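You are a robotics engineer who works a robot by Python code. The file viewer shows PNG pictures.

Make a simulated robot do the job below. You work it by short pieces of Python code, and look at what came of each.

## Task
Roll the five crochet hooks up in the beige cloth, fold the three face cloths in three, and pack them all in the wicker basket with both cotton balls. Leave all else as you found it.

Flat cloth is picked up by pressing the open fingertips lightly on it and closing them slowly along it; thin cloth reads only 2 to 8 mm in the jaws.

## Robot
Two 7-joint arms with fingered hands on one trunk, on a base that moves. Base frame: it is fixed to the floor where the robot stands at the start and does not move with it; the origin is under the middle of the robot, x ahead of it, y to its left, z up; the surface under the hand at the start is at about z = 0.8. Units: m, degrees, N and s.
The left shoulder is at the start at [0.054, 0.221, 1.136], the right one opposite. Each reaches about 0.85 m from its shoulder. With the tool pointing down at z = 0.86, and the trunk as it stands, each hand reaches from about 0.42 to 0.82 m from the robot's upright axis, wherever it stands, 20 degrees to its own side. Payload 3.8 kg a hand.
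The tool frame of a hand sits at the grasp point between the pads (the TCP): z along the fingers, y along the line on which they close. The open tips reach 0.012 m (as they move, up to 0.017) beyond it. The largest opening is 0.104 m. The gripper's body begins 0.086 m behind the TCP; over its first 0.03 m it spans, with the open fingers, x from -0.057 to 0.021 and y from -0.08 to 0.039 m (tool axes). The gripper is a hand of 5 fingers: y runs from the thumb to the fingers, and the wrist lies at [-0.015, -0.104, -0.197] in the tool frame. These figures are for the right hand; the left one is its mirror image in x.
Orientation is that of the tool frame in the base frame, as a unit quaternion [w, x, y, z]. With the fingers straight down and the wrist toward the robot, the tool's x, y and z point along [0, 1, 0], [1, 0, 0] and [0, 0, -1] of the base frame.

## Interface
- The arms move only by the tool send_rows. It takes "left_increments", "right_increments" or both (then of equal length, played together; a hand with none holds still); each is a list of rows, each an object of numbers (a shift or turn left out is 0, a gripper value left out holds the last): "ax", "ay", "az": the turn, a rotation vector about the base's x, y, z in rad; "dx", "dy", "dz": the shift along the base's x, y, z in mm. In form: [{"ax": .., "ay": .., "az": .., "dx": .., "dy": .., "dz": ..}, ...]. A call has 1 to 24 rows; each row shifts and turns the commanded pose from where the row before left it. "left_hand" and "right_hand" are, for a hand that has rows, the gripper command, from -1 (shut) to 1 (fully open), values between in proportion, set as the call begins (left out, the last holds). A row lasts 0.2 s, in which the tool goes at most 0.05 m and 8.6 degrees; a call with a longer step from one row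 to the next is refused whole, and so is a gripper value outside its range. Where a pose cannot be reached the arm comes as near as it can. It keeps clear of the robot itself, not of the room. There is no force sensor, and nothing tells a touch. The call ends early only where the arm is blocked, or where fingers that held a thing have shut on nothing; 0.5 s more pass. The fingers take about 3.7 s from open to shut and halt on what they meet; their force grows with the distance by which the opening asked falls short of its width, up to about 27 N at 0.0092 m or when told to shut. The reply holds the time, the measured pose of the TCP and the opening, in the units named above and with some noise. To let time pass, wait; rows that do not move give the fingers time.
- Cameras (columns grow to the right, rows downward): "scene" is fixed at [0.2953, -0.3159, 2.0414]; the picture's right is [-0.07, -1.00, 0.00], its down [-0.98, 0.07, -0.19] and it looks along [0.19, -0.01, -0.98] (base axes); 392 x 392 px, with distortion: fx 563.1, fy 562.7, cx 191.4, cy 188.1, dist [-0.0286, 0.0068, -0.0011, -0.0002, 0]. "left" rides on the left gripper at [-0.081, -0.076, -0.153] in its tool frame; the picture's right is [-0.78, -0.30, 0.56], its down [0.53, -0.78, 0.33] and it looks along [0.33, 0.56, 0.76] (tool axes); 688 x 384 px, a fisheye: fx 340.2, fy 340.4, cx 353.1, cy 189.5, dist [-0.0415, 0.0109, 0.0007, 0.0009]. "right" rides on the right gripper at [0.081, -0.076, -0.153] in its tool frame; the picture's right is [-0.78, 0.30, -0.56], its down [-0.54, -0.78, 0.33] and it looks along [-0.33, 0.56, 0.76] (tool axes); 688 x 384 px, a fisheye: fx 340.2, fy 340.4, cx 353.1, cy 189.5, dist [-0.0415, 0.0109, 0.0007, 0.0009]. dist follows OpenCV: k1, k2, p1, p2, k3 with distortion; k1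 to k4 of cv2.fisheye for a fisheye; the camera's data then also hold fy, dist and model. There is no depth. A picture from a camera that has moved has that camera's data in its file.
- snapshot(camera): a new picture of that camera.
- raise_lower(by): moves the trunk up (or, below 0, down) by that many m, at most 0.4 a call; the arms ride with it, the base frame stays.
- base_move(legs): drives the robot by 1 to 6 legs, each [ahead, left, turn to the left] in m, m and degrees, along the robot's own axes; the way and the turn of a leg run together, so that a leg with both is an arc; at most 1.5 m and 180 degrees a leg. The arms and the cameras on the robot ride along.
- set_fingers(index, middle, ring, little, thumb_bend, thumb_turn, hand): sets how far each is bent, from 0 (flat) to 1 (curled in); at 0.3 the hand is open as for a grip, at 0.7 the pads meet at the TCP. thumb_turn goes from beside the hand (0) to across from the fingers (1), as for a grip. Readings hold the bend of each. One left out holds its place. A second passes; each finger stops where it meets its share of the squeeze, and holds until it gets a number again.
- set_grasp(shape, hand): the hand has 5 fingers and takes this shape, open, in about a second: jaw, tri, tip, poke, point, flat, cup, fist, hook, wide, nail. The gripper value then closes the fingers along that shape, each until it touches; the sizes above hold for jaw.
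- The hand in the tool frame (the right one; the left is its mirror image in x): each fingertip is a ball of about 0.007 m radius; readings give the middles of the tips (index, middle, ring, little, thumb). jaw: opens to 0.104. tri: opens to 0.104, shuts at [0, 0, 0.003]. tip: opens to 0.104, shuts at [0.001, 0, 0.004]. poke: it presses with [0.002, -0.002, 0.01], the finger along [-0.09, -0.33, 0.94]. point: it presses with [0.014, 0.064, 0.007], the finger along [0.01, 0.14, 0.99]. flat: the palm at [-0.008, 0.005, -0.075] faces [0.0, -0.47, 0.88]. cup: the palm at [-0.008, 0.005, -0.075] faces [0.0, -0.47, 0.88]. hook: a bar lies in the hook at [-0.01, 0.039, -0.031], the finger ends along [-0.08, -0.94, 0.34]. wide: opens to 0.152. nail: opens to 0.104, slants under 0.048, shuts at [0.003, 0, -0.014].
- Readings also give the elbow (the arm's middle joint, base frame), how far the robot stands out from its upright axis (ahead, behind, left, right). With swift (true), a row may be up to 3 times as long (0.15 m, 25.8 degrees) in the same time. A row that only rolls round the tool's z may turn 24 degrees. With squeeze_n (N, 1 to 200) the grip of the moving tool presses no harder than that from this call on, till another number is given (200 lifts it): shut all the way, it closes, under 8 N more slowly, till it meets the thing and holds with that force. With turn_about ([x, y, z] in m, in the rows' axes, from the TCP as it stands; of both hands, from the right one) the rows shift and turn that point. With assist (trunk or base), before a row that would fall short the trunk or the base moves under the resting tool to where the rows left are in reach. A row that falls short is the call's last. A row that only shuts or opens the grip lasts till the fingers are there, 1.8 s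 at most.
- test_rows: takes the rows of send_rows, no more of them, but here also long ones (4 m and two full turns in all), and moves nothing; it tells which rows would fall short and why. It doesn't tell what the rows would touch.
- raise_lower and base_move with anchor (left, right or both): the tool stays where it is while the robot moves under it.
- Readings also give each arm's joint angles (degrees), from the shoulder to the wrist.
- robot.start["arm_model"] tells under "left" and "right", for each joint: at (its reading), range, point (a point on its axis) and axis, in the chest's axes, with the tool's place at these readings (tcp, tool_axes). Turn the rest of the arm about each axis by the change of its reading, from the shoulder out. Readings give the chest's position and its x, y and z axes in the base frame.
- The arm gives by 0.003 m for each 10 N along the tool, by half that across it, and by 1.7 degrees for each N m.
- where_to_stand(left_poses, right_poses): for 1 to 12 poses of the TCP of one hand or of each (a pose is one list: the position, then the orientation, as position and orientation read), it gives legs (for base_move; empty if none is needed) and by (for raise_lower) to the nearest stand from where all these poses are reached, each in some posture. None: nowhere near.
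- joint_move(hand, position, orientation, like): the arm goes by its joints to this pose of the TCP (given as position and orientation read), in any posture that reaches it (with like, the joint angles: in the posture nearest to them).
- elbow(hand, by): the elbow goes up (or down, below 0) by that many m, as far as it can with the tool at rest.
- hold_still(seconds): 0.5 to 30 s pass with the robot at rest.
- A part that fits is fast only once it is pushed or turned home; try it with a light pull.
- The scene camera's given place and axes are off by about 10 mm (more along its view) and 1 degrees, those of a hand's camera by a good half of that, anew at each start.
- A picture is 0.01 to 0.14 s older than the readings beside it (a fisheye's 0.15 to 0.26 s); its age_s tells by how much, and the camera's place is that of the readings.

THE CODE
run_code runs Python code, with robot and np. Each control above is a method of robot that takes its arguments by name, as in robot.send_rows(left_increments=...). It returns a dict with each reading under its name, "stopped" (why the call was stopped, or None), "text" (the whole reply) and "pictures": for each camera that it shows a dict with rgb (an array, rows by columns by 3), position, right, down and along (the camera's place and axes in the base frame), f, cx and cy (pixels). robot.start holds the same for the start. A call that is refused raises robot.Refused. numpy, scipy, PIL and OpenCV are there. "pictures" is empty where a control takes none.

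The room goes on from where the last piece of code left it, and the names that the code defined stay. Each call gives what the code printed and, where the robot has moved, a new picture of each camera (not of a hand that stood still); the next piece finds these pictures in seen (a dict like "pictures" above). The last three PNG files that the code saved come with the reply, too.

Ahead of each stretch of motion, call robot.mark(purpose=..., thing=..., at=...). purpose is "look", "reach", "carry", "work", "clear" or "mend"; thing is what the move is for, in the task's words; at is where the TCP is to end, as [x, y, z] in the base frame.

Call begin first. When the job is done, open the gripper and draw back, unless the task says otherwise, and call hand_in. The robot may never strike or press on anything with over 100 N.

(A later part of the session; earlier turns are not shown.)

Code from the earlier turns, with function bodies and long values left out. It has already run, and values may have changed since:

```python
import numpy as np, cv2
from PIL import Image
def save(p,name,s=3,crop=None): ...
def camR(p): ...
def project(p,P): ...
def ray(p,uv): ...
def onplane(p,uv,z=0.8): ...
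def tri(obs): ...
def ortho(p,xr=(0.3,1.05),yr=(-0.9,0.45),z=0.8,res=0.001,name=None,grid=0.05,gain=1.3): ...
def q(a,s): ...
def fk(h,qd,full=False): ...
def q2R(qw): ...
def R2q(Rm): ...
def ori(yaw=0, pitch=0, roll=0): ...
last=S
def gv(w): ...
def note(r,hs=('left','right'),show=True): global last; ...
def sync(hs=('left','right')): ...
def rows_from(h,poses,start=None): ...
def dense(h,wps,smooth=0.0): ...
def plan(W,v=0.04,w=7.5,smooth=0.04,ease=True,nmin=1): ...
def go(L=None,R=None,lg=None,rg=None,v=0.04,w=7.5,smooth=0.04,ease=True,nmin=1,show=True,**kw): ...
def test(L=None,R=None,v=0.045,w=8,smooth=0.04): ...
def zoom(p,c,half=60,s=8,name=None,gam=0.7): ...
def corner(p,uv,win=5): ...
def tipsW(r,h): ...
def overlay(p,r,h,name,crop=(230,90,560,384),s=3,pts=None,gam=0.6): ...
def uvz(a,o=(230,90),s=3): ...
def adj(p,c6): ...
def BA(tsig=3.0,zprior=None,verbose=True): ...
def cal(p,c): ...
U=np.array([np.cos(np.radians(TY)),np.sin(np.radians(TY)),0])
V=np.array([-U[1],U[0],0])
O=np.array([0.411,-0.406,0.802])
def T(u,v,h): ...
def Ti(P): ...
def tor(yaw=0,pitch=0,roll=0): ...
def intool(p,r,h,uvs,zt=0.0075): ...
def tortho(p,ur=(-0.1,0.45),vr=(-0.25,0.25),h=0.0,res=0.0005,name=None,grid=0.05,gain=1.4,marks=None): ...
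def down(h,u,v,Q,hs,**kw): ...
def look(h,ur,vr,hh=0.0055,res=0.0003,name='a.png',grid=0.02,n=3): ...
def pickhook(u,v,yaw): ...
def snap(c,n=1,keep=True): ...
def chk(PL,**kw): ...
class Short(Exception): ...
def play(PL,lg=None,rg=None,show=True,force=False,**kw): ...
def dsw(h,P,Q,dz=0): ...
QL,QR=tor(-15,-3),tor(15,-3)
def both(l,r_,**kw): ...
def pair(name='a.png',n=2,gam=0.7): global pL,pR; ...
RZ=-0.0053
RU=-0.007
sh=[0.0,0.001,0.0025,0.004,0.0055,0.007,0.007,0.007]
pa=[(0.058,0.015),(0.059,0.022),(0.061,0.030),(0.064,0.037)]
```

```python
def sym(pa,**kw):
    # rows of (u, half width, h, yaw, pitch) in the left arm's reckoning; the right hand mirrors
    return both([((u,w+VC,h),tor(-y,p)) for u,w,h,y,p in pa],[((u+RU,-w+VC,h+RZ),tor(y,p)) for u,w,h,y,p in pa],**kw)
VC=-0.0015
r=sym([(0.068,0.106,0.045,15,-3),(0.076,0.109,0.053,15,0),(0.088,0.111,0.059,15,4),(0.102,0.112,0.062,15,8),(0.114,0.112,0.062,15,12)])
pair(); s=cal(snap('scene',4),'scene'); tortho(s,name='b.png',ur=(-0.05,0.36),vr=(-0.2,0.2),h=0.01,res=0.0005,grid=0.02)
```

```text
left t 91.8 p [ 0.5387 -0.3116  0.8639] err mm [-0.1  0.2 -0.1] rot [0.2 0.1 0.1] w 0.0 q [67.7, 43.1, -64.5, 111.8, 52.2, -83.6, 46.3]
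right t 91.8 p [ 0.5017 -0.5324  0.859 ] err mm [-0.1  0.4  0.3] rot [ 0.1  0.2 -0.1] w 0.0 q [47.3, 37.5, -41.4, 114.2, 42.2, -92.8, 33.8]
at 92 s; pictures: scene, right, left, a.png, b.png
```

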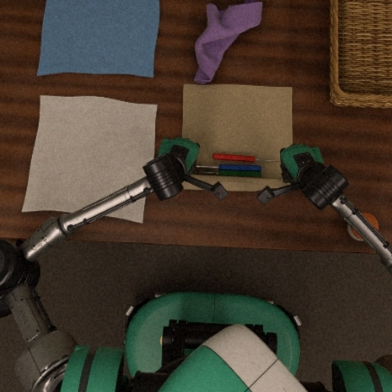

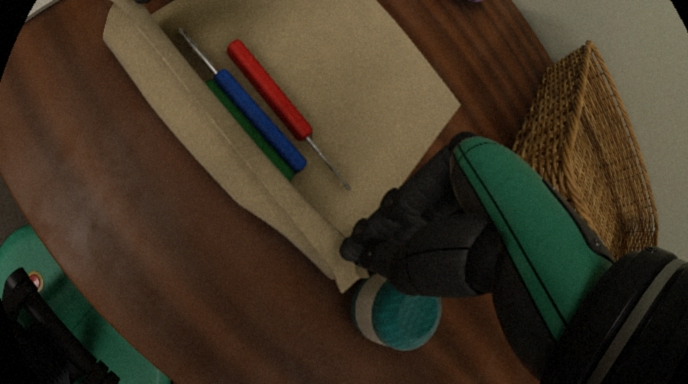

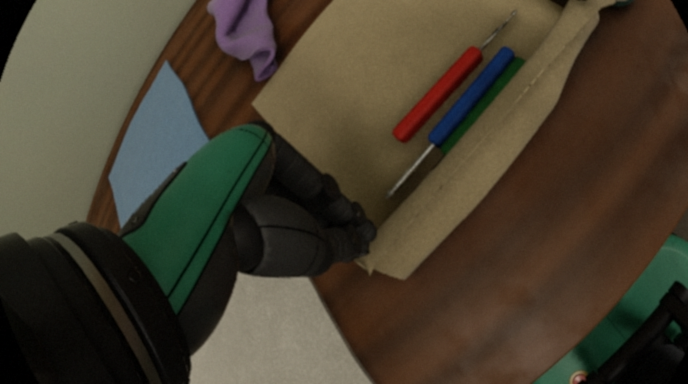

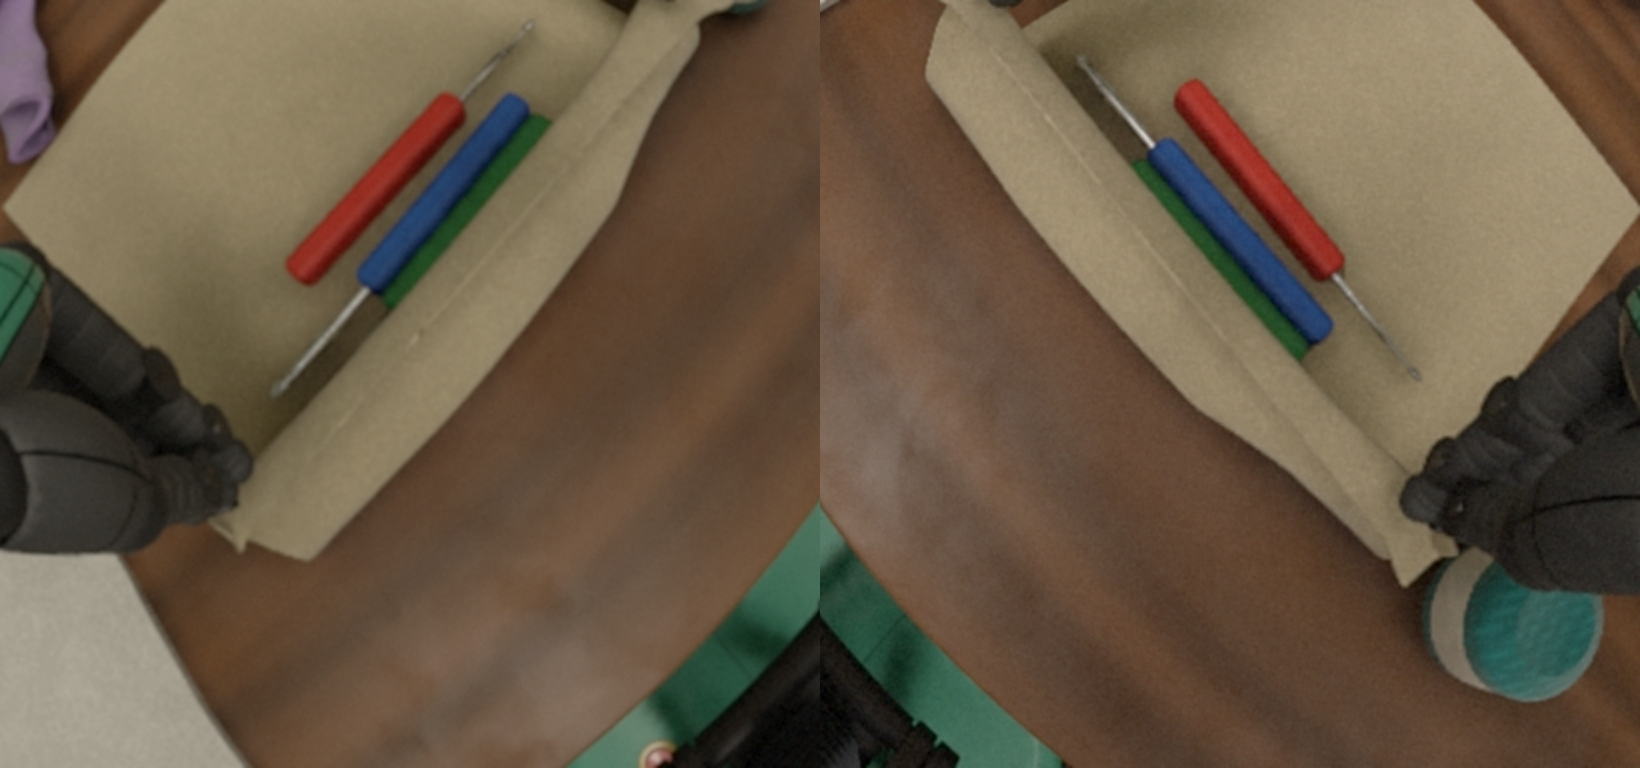

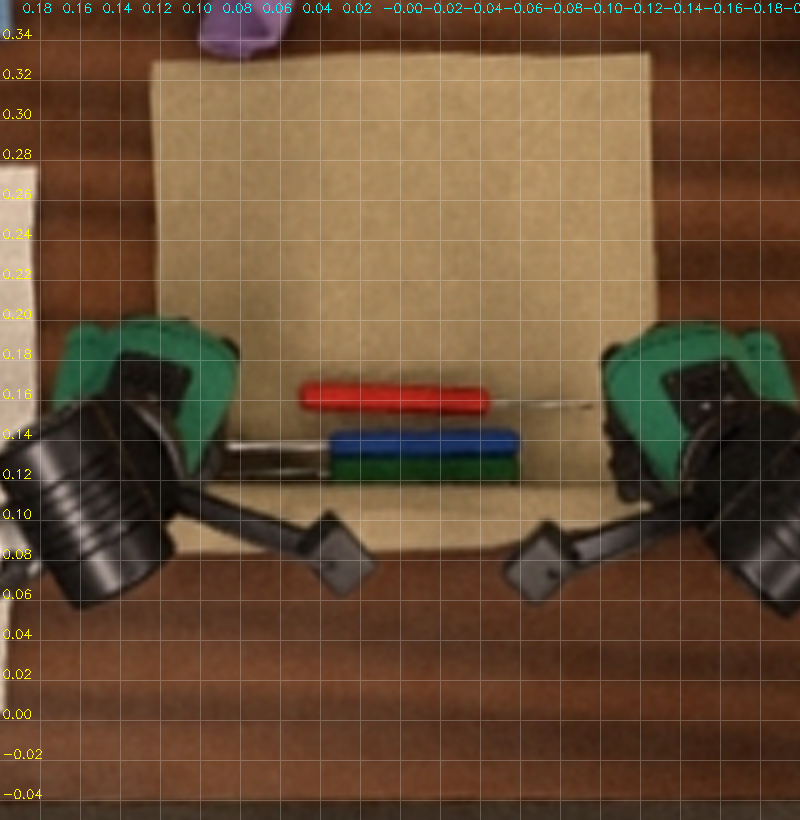

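```python
r=sym([(0.126,0.112,0.061,17,15),(0.138,0.112,0.058,19,18),(0.150,0.112,0.054,21,21),(0.160,0.112,0.050,23,24),(0.168,0.112,0.046,24,26)])
pair(); s=cal(snap('scene',4),'scene'); tortho(s,name='b.png',ur=(-0.05,0.38),vr=(-0.2,0.2),h=0.01,res=0.0005,grid=0.02)
```

```text
left t 93.3 p [ 0.5926 -0.3193  0.8468] err mm [ 0.3 -0.3 -1.2] rot [0.  0.1 0. ] w 0.0 q [75.2, 29.1, -67.4, 82.2, 63.7, -87.1, 23.7]
right t 93.3 p [ 0.5558 -0.5392  0.8422] err mm [ 0.5  0.8 -0.5] rot [-0.   0.3 -0. ] w 0.0 q [60.5, 25.5, -46.3, 85.0, 49.2, -97.1, 15.3]
at 93 s; pictures: scene, right, left, a.png, b.png
```

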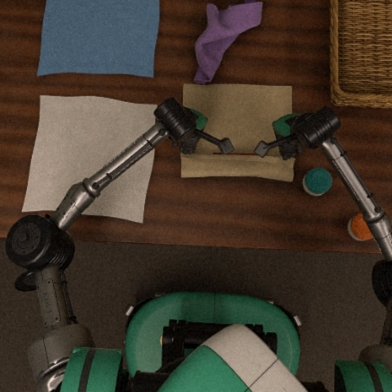

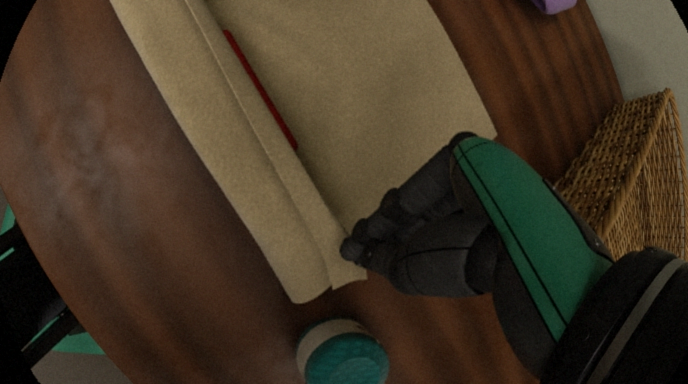

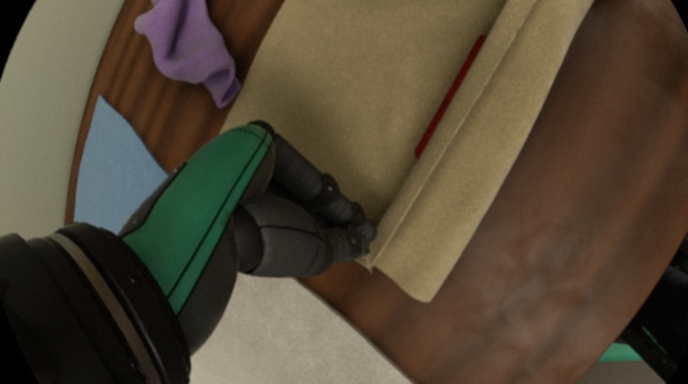

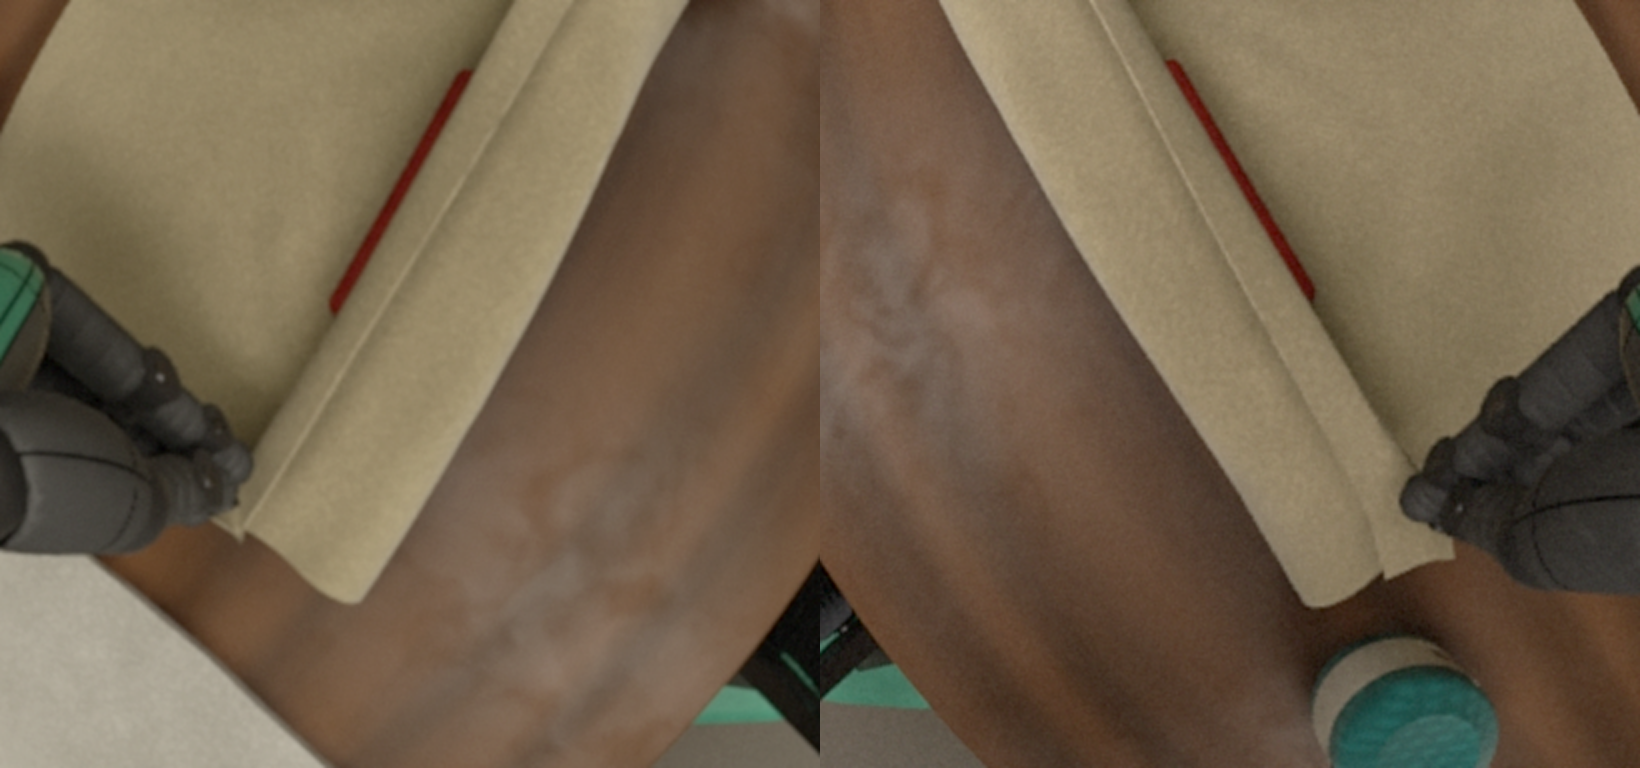

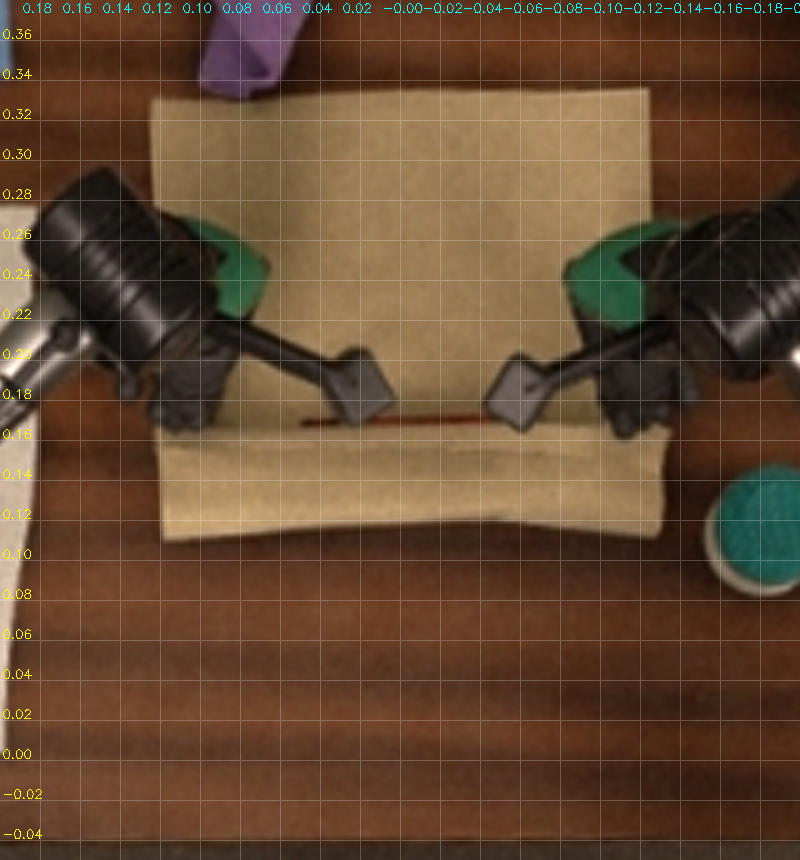

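```python
r=sym([(0.174,0.112,0.041,24,24),(0.179,0.112,0.035,24,20),(0.182,0.112,0.029,24,16),(0.183,0.112,0.026,24,14)])
r=sym([(0.183,0.112,0.026,24,14)]*3+[(0.184,0.112,0.027,24,14)]*3,lg=gv(0.03),rg=gv(0.03))
pair(); s=cal(snap('scene',4),'scene'); tortho(s,name='b.png',ur=(-0.05,0.38),vr=(-0.2,0.2),h=0.01,res=0.0005,grid=0.02)
```

```text
left t 94.6 p [ 0.6074 -0.3206  0.8277] err mm [ 0.2  0.4 -0.3] rot [0.4 0.2 0.1] w 0.0 q [70.1, 34.6, -66.7, 89.9, 56.6, -75.1, 26.3]
right t 94.6 p [ 0.5698 -0.5414  0.8231] err mm [-0.4  0.7  0.4] rot [ 0.1  0.3 -0.3] w 0.0 q [53.5, 30.2, -44.2, 92.5, 44.9, -84.5, 16.1]
left t 96.8 p [ 0.6087 -0.321   0.8283] err mm [ 0.6  0.1 -0.7] rot [0.4 0.2 0.1] w 0.03 q [70.2, 34.5, -66.6, 89.5, 56.7, -75.2, 26.1]
right t 96.8 p [ 0.571  -0.5415  0.8234] err mm [-0.2  0.7 -0.3] rot [ 0.1  0.3 -0.3] w 0.0281 q [53.7, 30.0, -44.3, 92.2, 45.0, -84.5, 16.0]
at 97 s; pictures: scene, right, left, a.png, b.png
```

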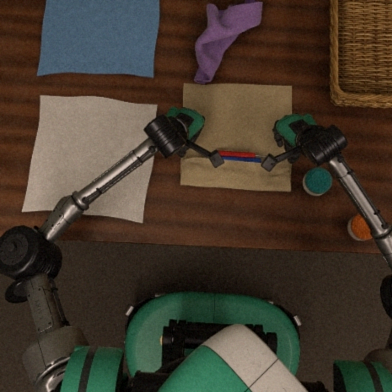

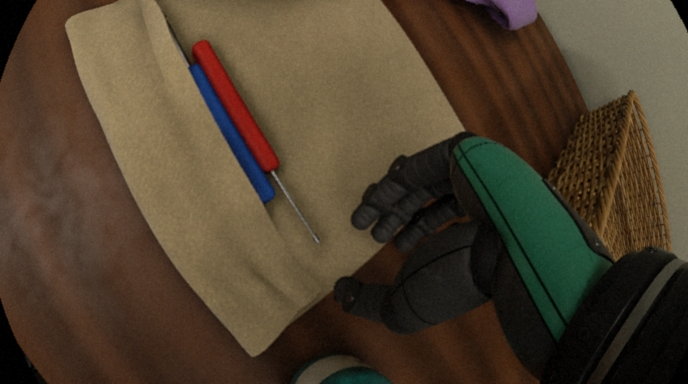

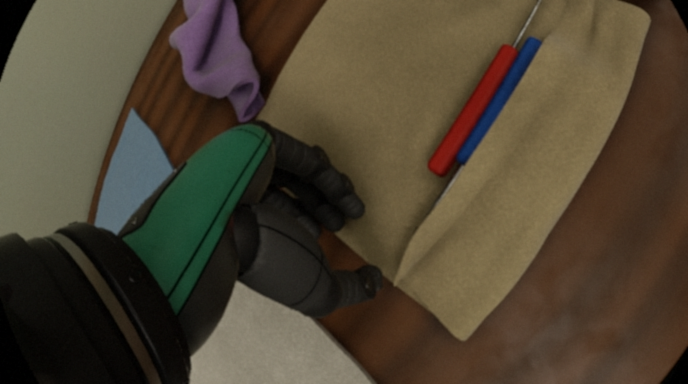

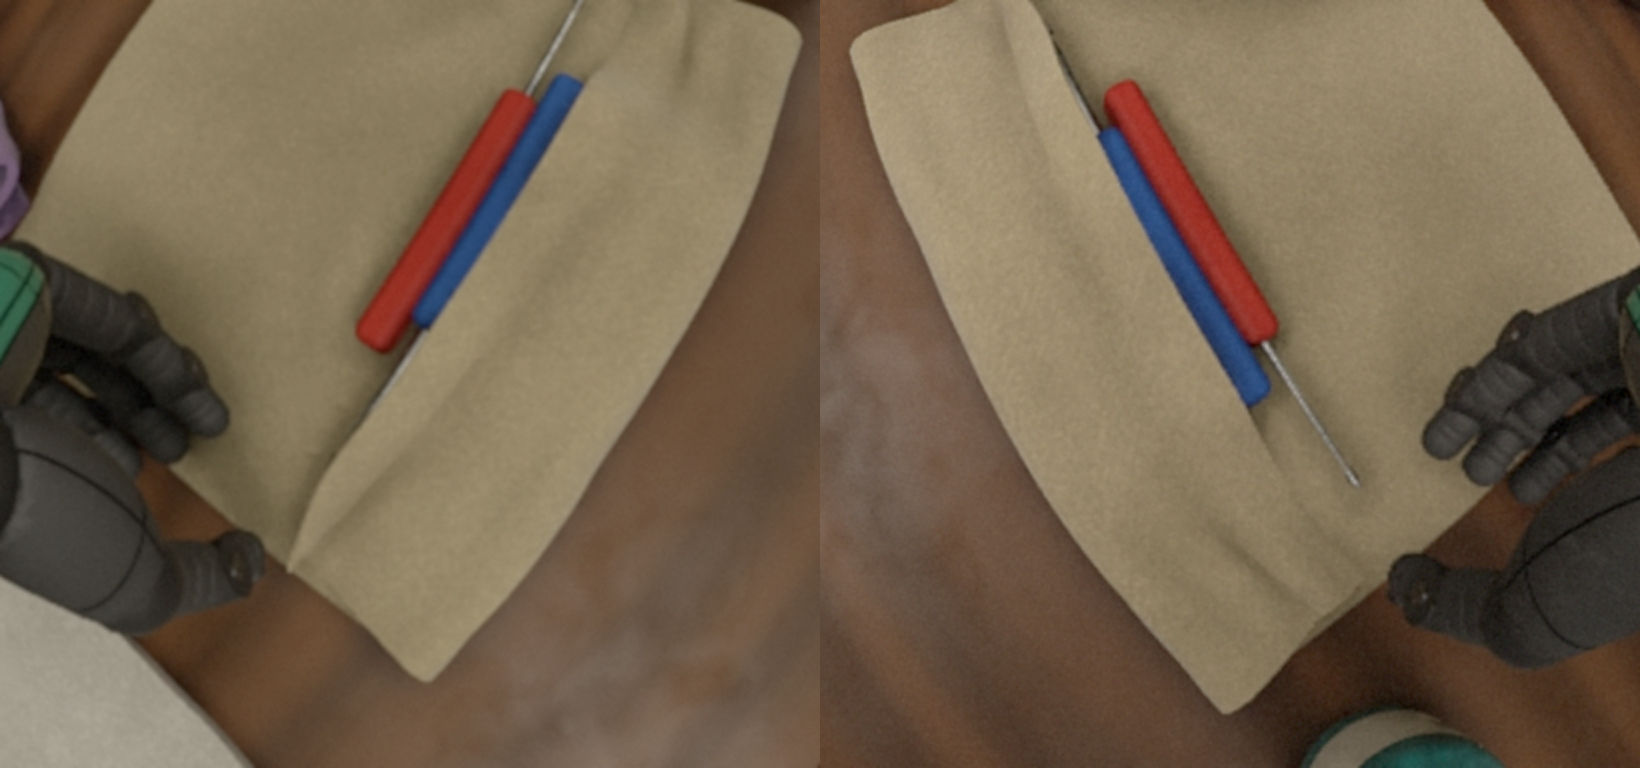

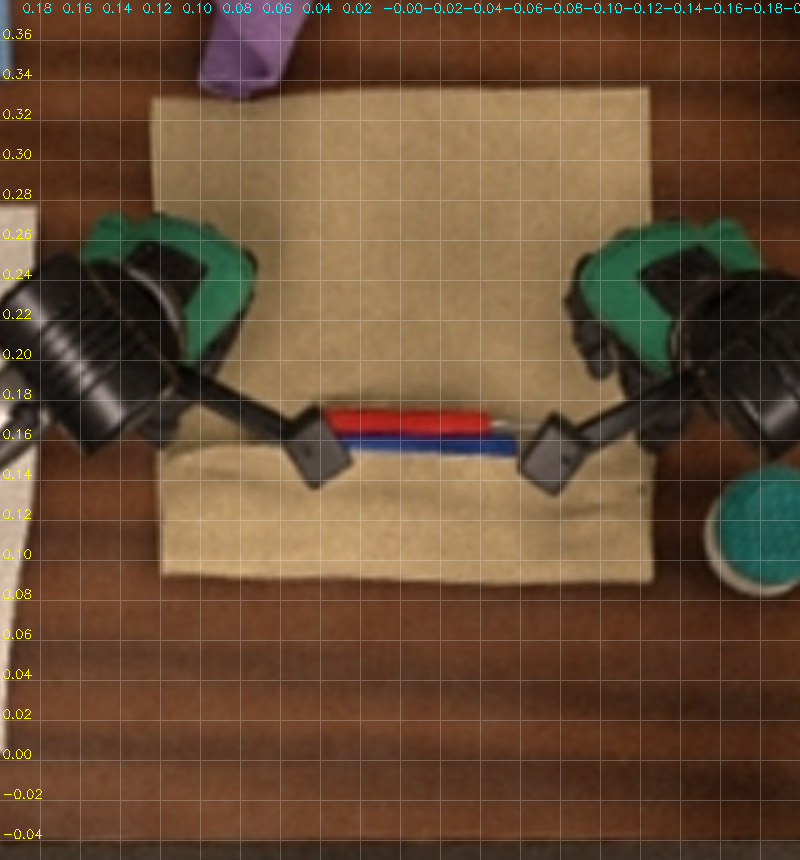

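```python
def warp(p,ur,vr,h,res,off=(0,0,0)):
    us=np.arange(ur[1],ur[0],-res); vs=np.arange(vr[1],vr[0],-res)
    A,B=np.meshgrid(us,vs,indexing='ij')
    uv=project(p,O+(A.reshape(-1,1)+off[0])*U+(B.reshape(-1,1)+off[1])*V+[0,0,h+off[2]]).astype(np.float32)
    return cv2.remap(p['rgb'].astype(np.float32),uv[:,0].reshape(A.shape),uv[:,1].reshape(A.shape),cv2.INTER_CUBIC)
def hp(im,s1=1.0,s2=5):
    g=im.mean(2); return cv2.GaussianBlur(g,(0,0),s1)-cv2.GaussianBlur(g,(0,0),s2)
def sweep(p1,p2,ur,vr,hs,res=0.0005,off2=(0,0,0),win=8):
    C=[]
    for h in hs:
        a=hp(warp(p1,ur,vr,h,res)); b=hp(warp(p2,ur,vr,h,res,off2)); G=lambda x:cv2.GaussianBlur(x,(0,0),win)
        a=np.clip(a,-3,3); b=np.clip(b,-3,3)
        C.append(G(a*b)/np.sqrt(G(a*a)*G(b*b)+1e-6))
    C=np.array(C); return np.array(hs)[C.argmax(0)],C.max(0)
pL=cal(snap('left',8),'left'); pR=cal(snap('right',8),'right')
best=[]
for du in np.arange(-0.012,0.0001,0.001):
    H,Cm=sweep(pL,pR,(0.17,0.24),(-0.06,0.03),np.arange(-0.006,0.012,0.001),off2=(du,0,RZ)); best.append((round(float(Cm.mean()),3),round(du,4),float(np.median(H))))
print(best); du=max(best)[1]
hs=np.arange(-0.004,0.04,0.001); H,Cm=sweep(pL,pR,(0.06,0.22),(-0.13,0.13),hs,off2=(du,0,RZ),win=6)
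im=cv2.applyColorMap(np.uint8((H+0.004)/0.044*255),cv2.COLORMAP_TURBO)[:,:,::-1].copy(); im[Cm<0.35]=0
Image.fromarray(cv2.resize(np.vstack([im,np.uint8(warp(pR,(0.06,0.22),(-0.13,0.13),0.012,0.0005,(du,0,RZ)))]),None,fx=2,fy=2)).save('a.png')
for u in np.arange(0.085,0.19,0.005):
    i=int((0.22-u)/0.0005); print(round(u,3),[ (int(round(1000*np.median(H[i,int((0.13-v)/0.0005)-15:int((0.13-v)/0.0005)+15])))) for v in (0.04,0.02,0,-0.02,-0.04,-0.06,-0.08)], round(float(Cm[i,200:400].mean()),2))
```

```text
[(0.146, np.float64(-0.012), 0.001), (0.12, np.float64(-0.011), 0.001), (0.104, np.float64(-0.01), 0.002), (0.122, np.float64(-0.009), 0.004999999999999999), (0.123, np.float64(-0.008), 0.004999999999999999), (0.143, np.float64(-0.007), 0.004), (0.215, np.float64(-0.006), 0.002), (0.364, np.float64(-0.005), -0.006), (0.51, np.float64(-0.004), -0.006), (0.422, np.float64(-0.003), -0.006), (0.293, np.float64(-0.002), 0.003000000000000001), (0.229, np.float64(-0.001), 0.006), (0.242, np.float64(0.0), 0.004999999999999999)]
0.085 [-4, 21, -4, -4, -4, -3, -4] 0.74
0.09 [-4, -4, -2, 0, 7, -3, -4] 0.96
0.095 [0, 6, 5, 6, 7, 2, 2] 0.97
0.1 [8, 7, 7, 7, 6, 5, 3] 0.92
0.105 [9, 8, 7, 7, 7, 5, 3] 0.87
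0.11 [9, 8, 8, 8, 8, 6, 2] 0.86
0.115 [9, 9, 8, 8, 9, 6, 0] 0.86
0.12 [10, 9, 8, 8, 10, 6, -2] 0.83
0.125 [10, 9, 8, 9, 10, 6, -2] 0.84
0.13 [10, 9, 8, 8, 9, 6, -4] 0.83
0.135 [9, 8, 7, 8, 9, 5, -4] 0.81
0.14 [7, 7, 6, 8, 10, 6, -4] 0.77
0.145 [7, 7, 6, 10, 35, 8, -4] 0.79
0.15 [9, 8, 7, 11, 27, 9, -4] 0.91
0.155 [11, 9, 9, 11, 14, 4, -3] 0.94
0.16 [3, 1, 4, 25, 8, 31, 4] 0.95
0.165 [5, -4, 34, 13, 2, 24, 0] 0.94
0.17 [10, 12, 14, 9, 2, 10, -2] 0.93
0.175 [6, -3, -2, -4, 0, -3, -3] 0.9
0.18 [2, -4, -2, -4, -4, -4, -4] 0.81
0.185 [-2, -4, -4, -4, 7, -1, -1] 0.65
at 97 s; pictures: a.png
```

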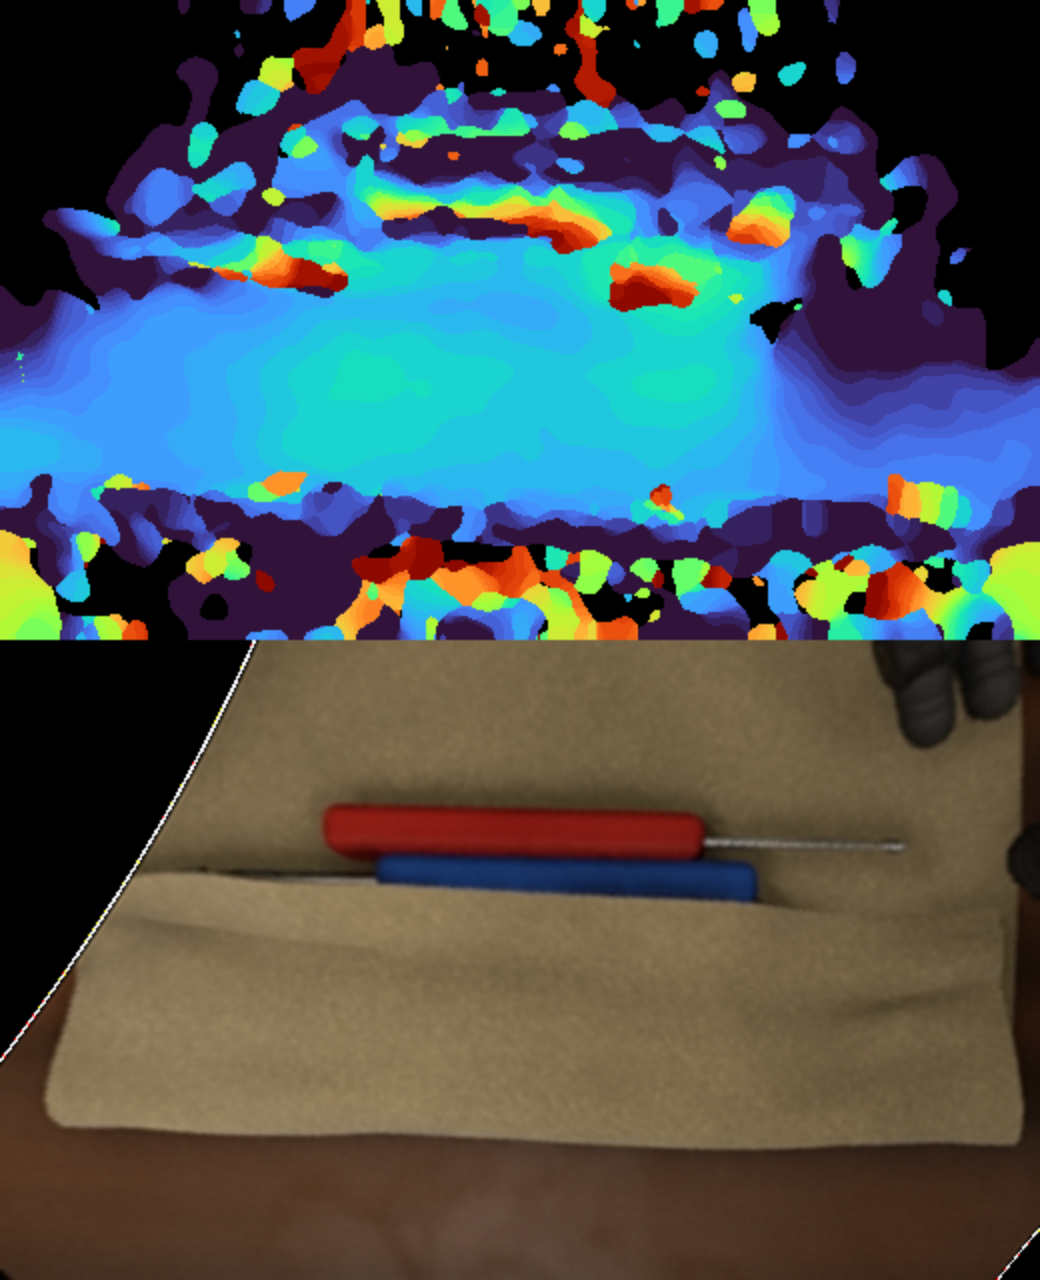

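```python
robot.mark(purpose='reach',thing='crochet hooks under the flap of the beige cloth',at=list(T(0.139,0.0,0.014)))
Q=tor(-1,-3)
WL=[(T(0.182,0.112,0.05),tor(-22,10)),(T(0.145,0.03,0.06),tor(-6,0)),(T(0.139,0.002,0.04),Q)]
WR=[(T(0.19,-0.116,0.05),tor(24,10)),(T(0.26,-0.12,0.06),tor(22,0)),(T(0.285,-0.118,0.05),tor(20,-3))]
r=go(L=WL,R=WR,lg=gv(0.099),v=0.016,nmin=12)
r=down('left',0.139,0.002,Q,[0.03,0.021,0.0155]); print(Ti(tipsW(last,'left')))
pair(); s=cal(snap('scene',4),'scene'); tortho(s,name='b.png',ur=(-0.05,0.38),vr=(-0.2,0.2),h=0.01,res=0.0005,grid=0.02)
```

```text
left t 99.8 p [ 0.5492 -0.4226  0.8416] err mm [ 0.2  0.  -0.4] rot [0.5 0.1 0.1] w 0.0972 q [65.9, 24.0, -73.3, 105.6, 23.6, -87.5, 71.6]
right t 99.8 p [ 0.6774 -0.5609  0.852 ] err mm [-0.2  0.2 -0. ] rot [-0.1 -0.   0.1] w 0.0281 q [58.2, 25.9, -41.8, 78.9, 40.1, -65.7, 11.8]
left t 100.8 p [ 0.5498 -0.4224  0.817 ] err mm [ 0.8  0.2 -0.5] rot [ 0.5  0.1 -0. ] w 0.0972 q [63.9, 23.9, -74.6, 103.8, 21.3, -84.9, 72.1]
[[ 0.19694588 -0.00459493  0.01396034]
 [ 0.1963529   0.01132083  0.0137439 ]
 [ 0.19736927  0.02897068  0.01812453]
 [ 0.19416162  0.04408773  0.03619649]
 [ 0.08272042  0.00302839  0.0100965 ]]
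at 101 s; pictures: scene, right, left, a.png, b.png
```

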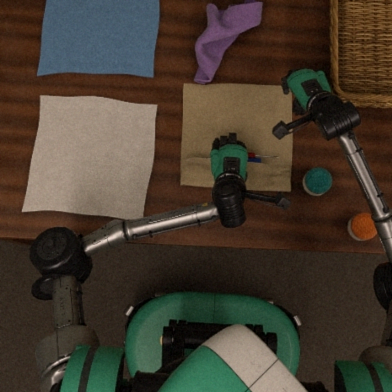

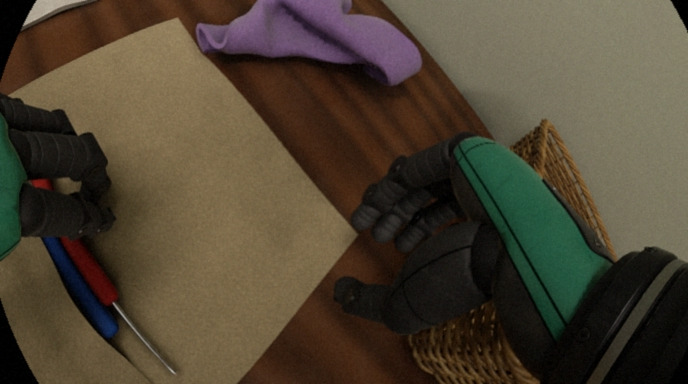

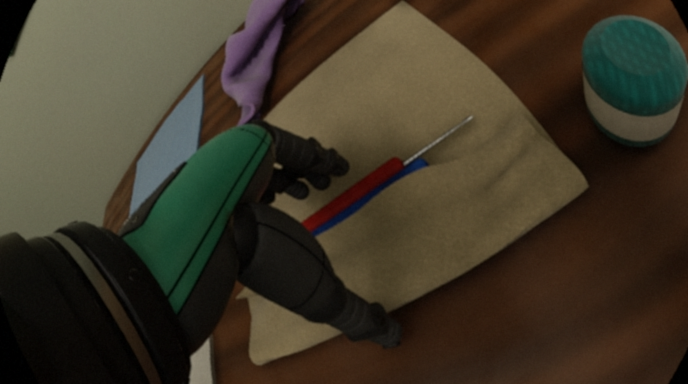

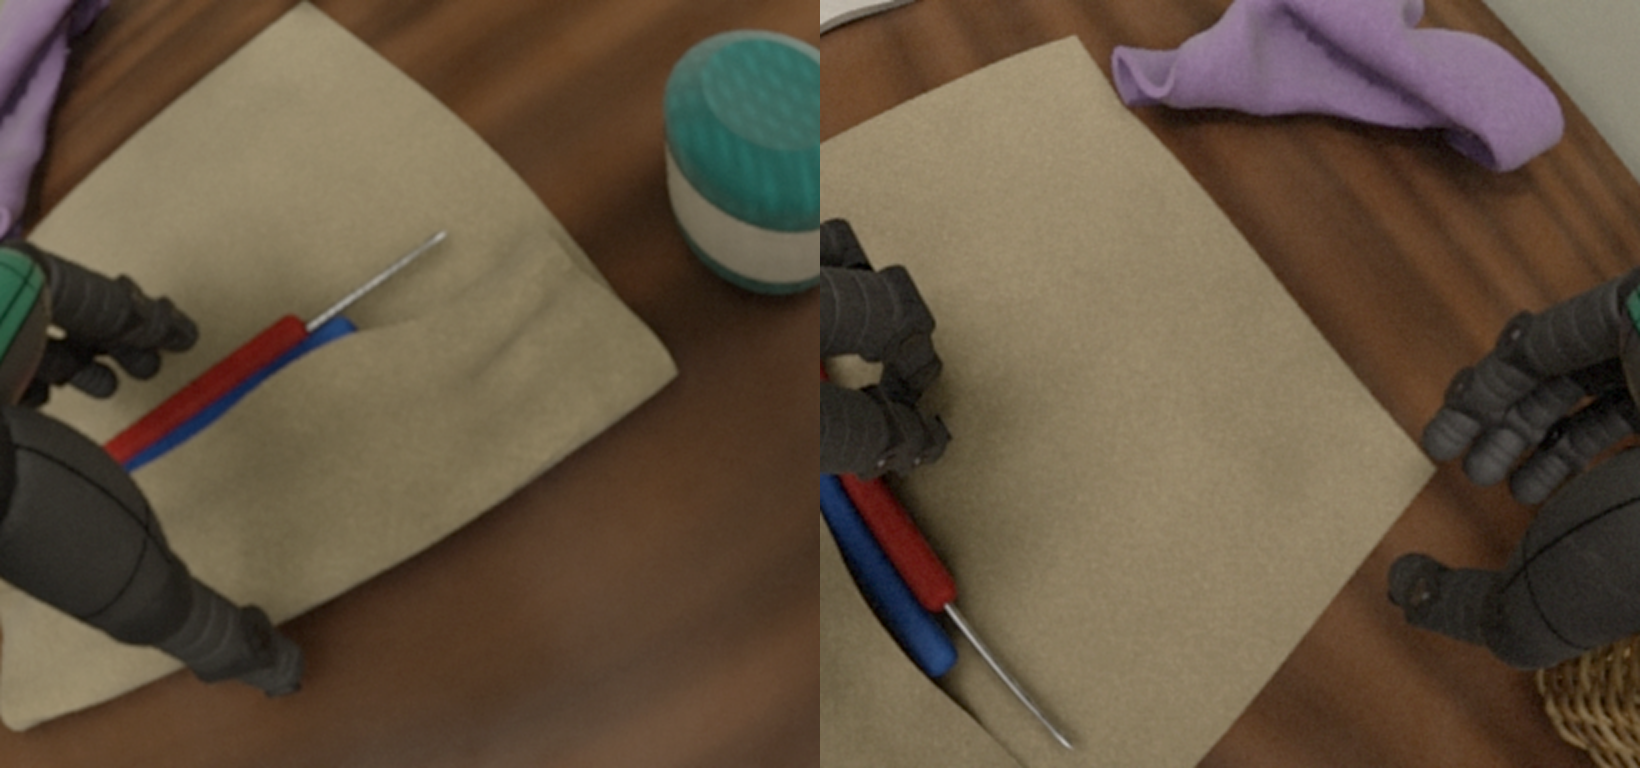

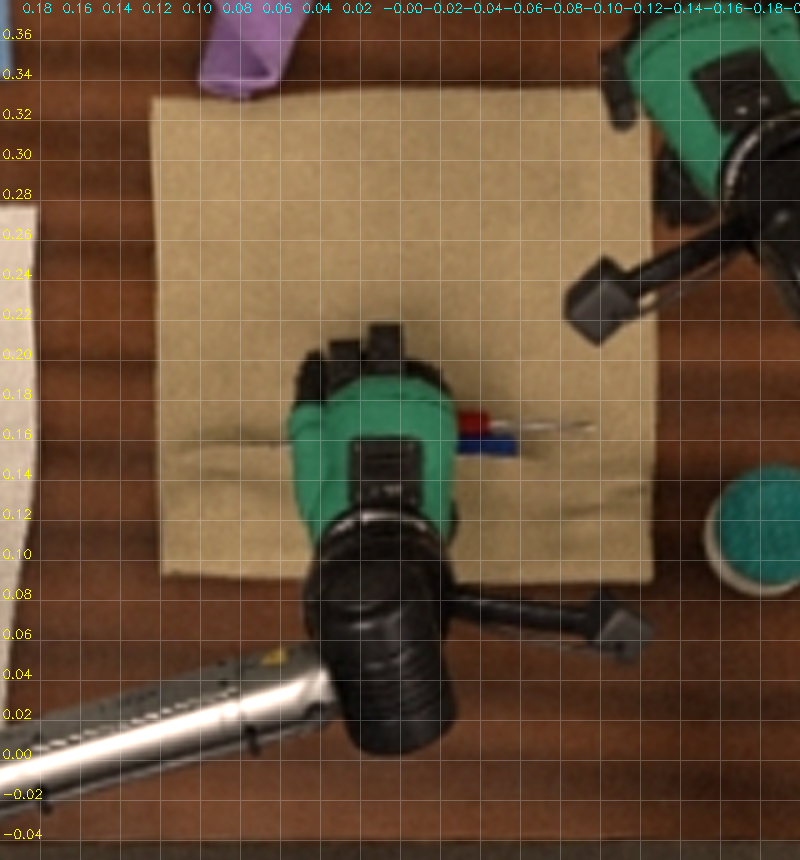

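```python
robot.mark(purpose='work',thing='beige cloth round the crochet hooks',at=list(T(0.149,0.002,0.017)))
pa=[(0.141,0.015,-2.5),(0.143,0.015,-2),(0.145,0.0152,-1),(0.147,0.0156,0),(0.148,0.016,1),(0.149,0.0165,1.5),(0.149,0.017,2)]
r=play({'left':[(T(u,0.002,h),tor(-1,p)) for u,h,p in pa]},lg=gv(0.058),squeeze_n=4); print(Ti(tipsW(last,'left')))
pair(); s=cal(snap('scene',4),'scene'); tortho(s,name='b.png',ur=(-0.05,0.38),vr=(-0.2,0.2),h=0.01,res=0.0005,grid=0.02)
```

```text
left t 103.0 p [ 0.5593 -0.424   0.8184] err mm [ 0.4 -0.  -0.6] rot [ 0.  -0.1 -0.1] w 0.0651 q [65.1, 22.2, -72.1, 99.1, 27.3, -84.8, 68.2]
[[ 0.18858409 -0.00469298  0.0106562 ]
 [ 0.18972006  0.01218874  0.01133241]
 [ 0.18912672  0.02880189  0.01426856]
 [ 0.18712072  0.04323862  0.02685653]
 [ 0.11065043  0.00164958  0.01381635]]
at 104 s; pictures: scene, left, a.png, b.png
```

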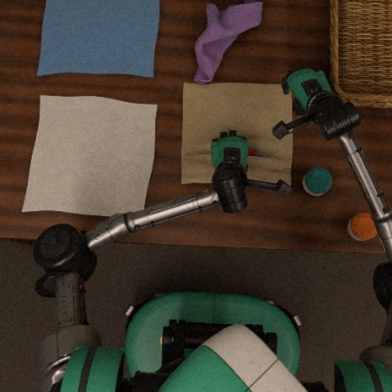

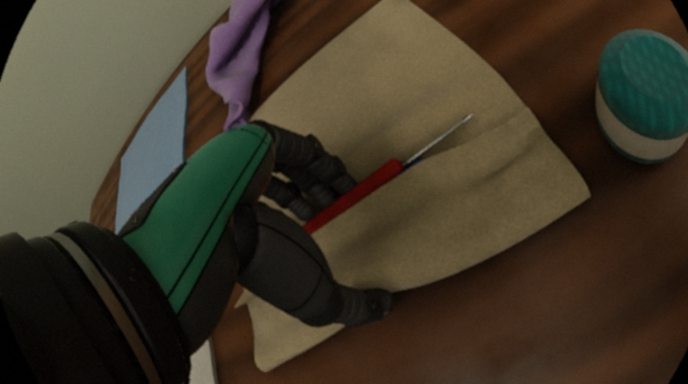

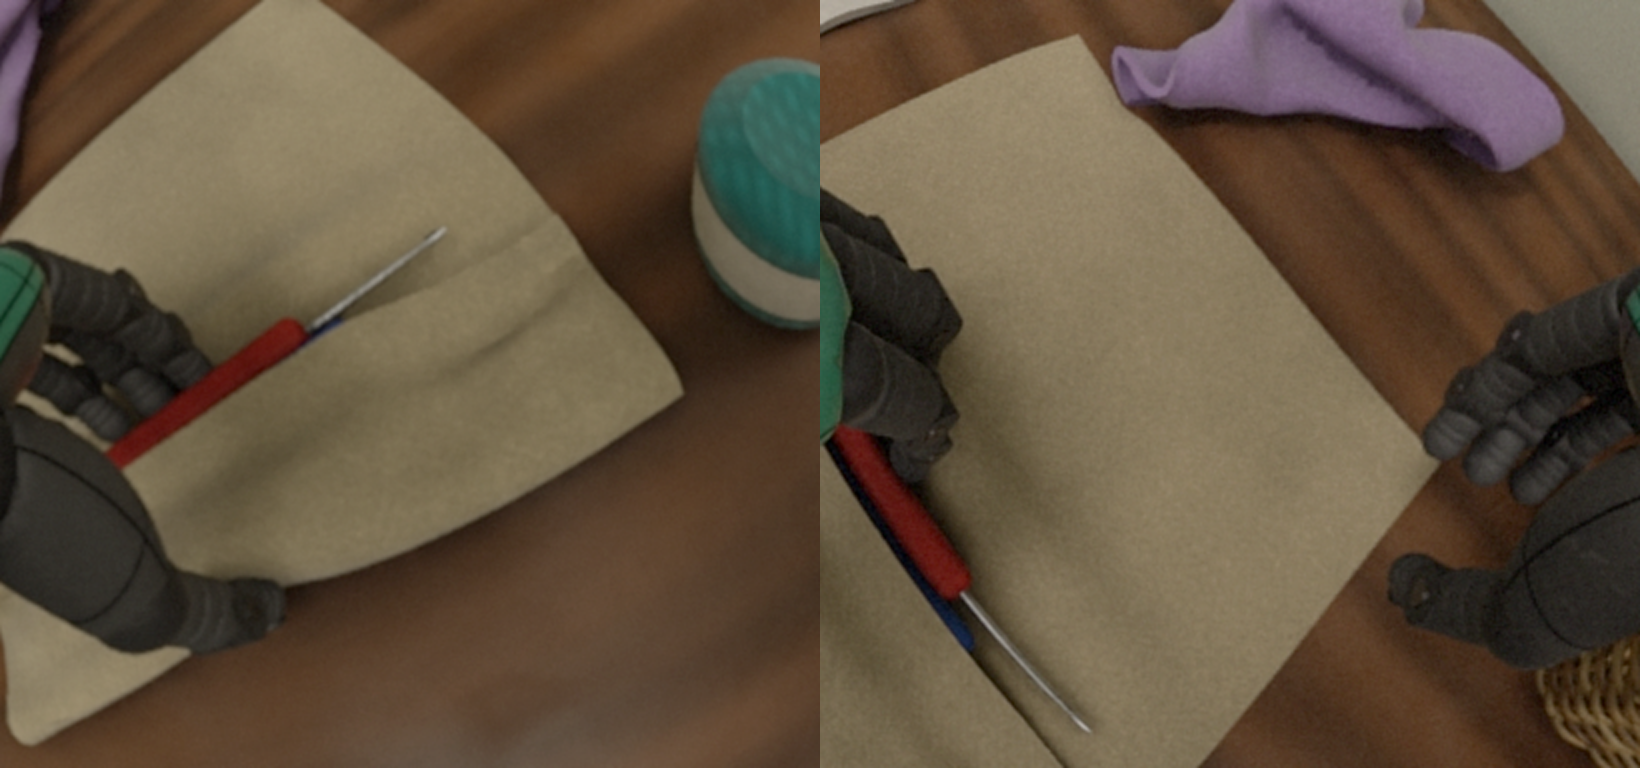

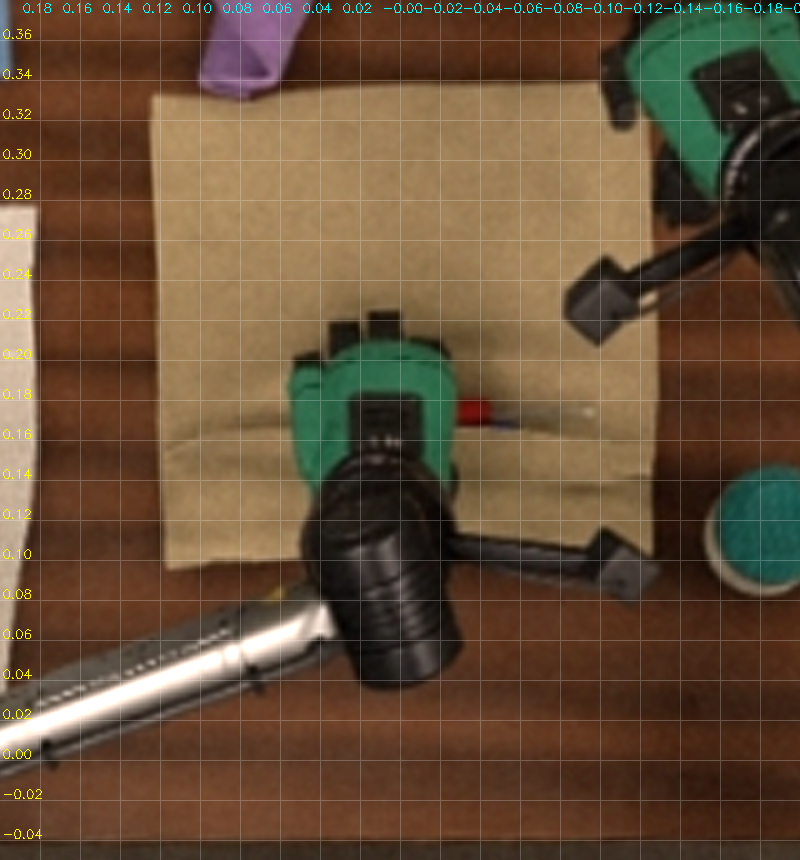

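```python
def span_pose(f,t,v,yaw=-1):
    f=np.array(f);t=np.array(t); d=f-t; s=np.linalg.norm(d); pit=np.degrees(np.arctan2(-d[1],d[0])); m=(f+t)/2; a=np.radians(pit)
    return (T(m[0]+0.0035*np.sin(a),v,m[1]+0.0035*np.cos(a)),tor(yaw,pit)),s-0.0145
def span_go(h,f,t,v,n=3,**kw):
    (P,Qq),w=span_pose(f,t,v); PL=plan({h:[(P,Qq)]},ease=False,nmin=n)
    r=play(PL,**{('lg' if h=='left' else 'rg'):gv(w)},**kw); print(np.round(Ti(tipsW(last,h))[[0,1,4]],4).tolist()); return r
span_go('left',(0.191,0.0125),(0.110,0.0265),0.002,2,squeeze_n=10)
span_go('left',(0.190,0.0125),(0.124,0.0215),0.002,3)
pair()
```

```text
left t 106.7 p [ 0.5606 -0.4245  0.8245] err mm [-0.4 -0.2 -0.4] rot [ 0.1  0.3 -0. ] w 0.0702 q [67.8, 19.6, -70.0, 93.0, 36.9, -87.3, 63.6]
[[0.1907, -0.0055, 0.0115], [0.1905, 0.0114, 0.0108], [0.1079, 0.0021, 0.0264]]
left t 107.8 p [ 0.5672 -0.4251  0.8225] err mm [-0.1  0.   0. ] rot [ 0.5  0.4 -0. ] w 0.0516 q [67.7, 19.7, -70.5, 92.8, 35.0, -86.0, 63.9]
[[0.1888, -0.0053, 0.0115], [0.1883, 0.0123, 0.012], [0.124, 0.0027, 0.0217]]
at 108 s; pictures: scene, left, a.png
```

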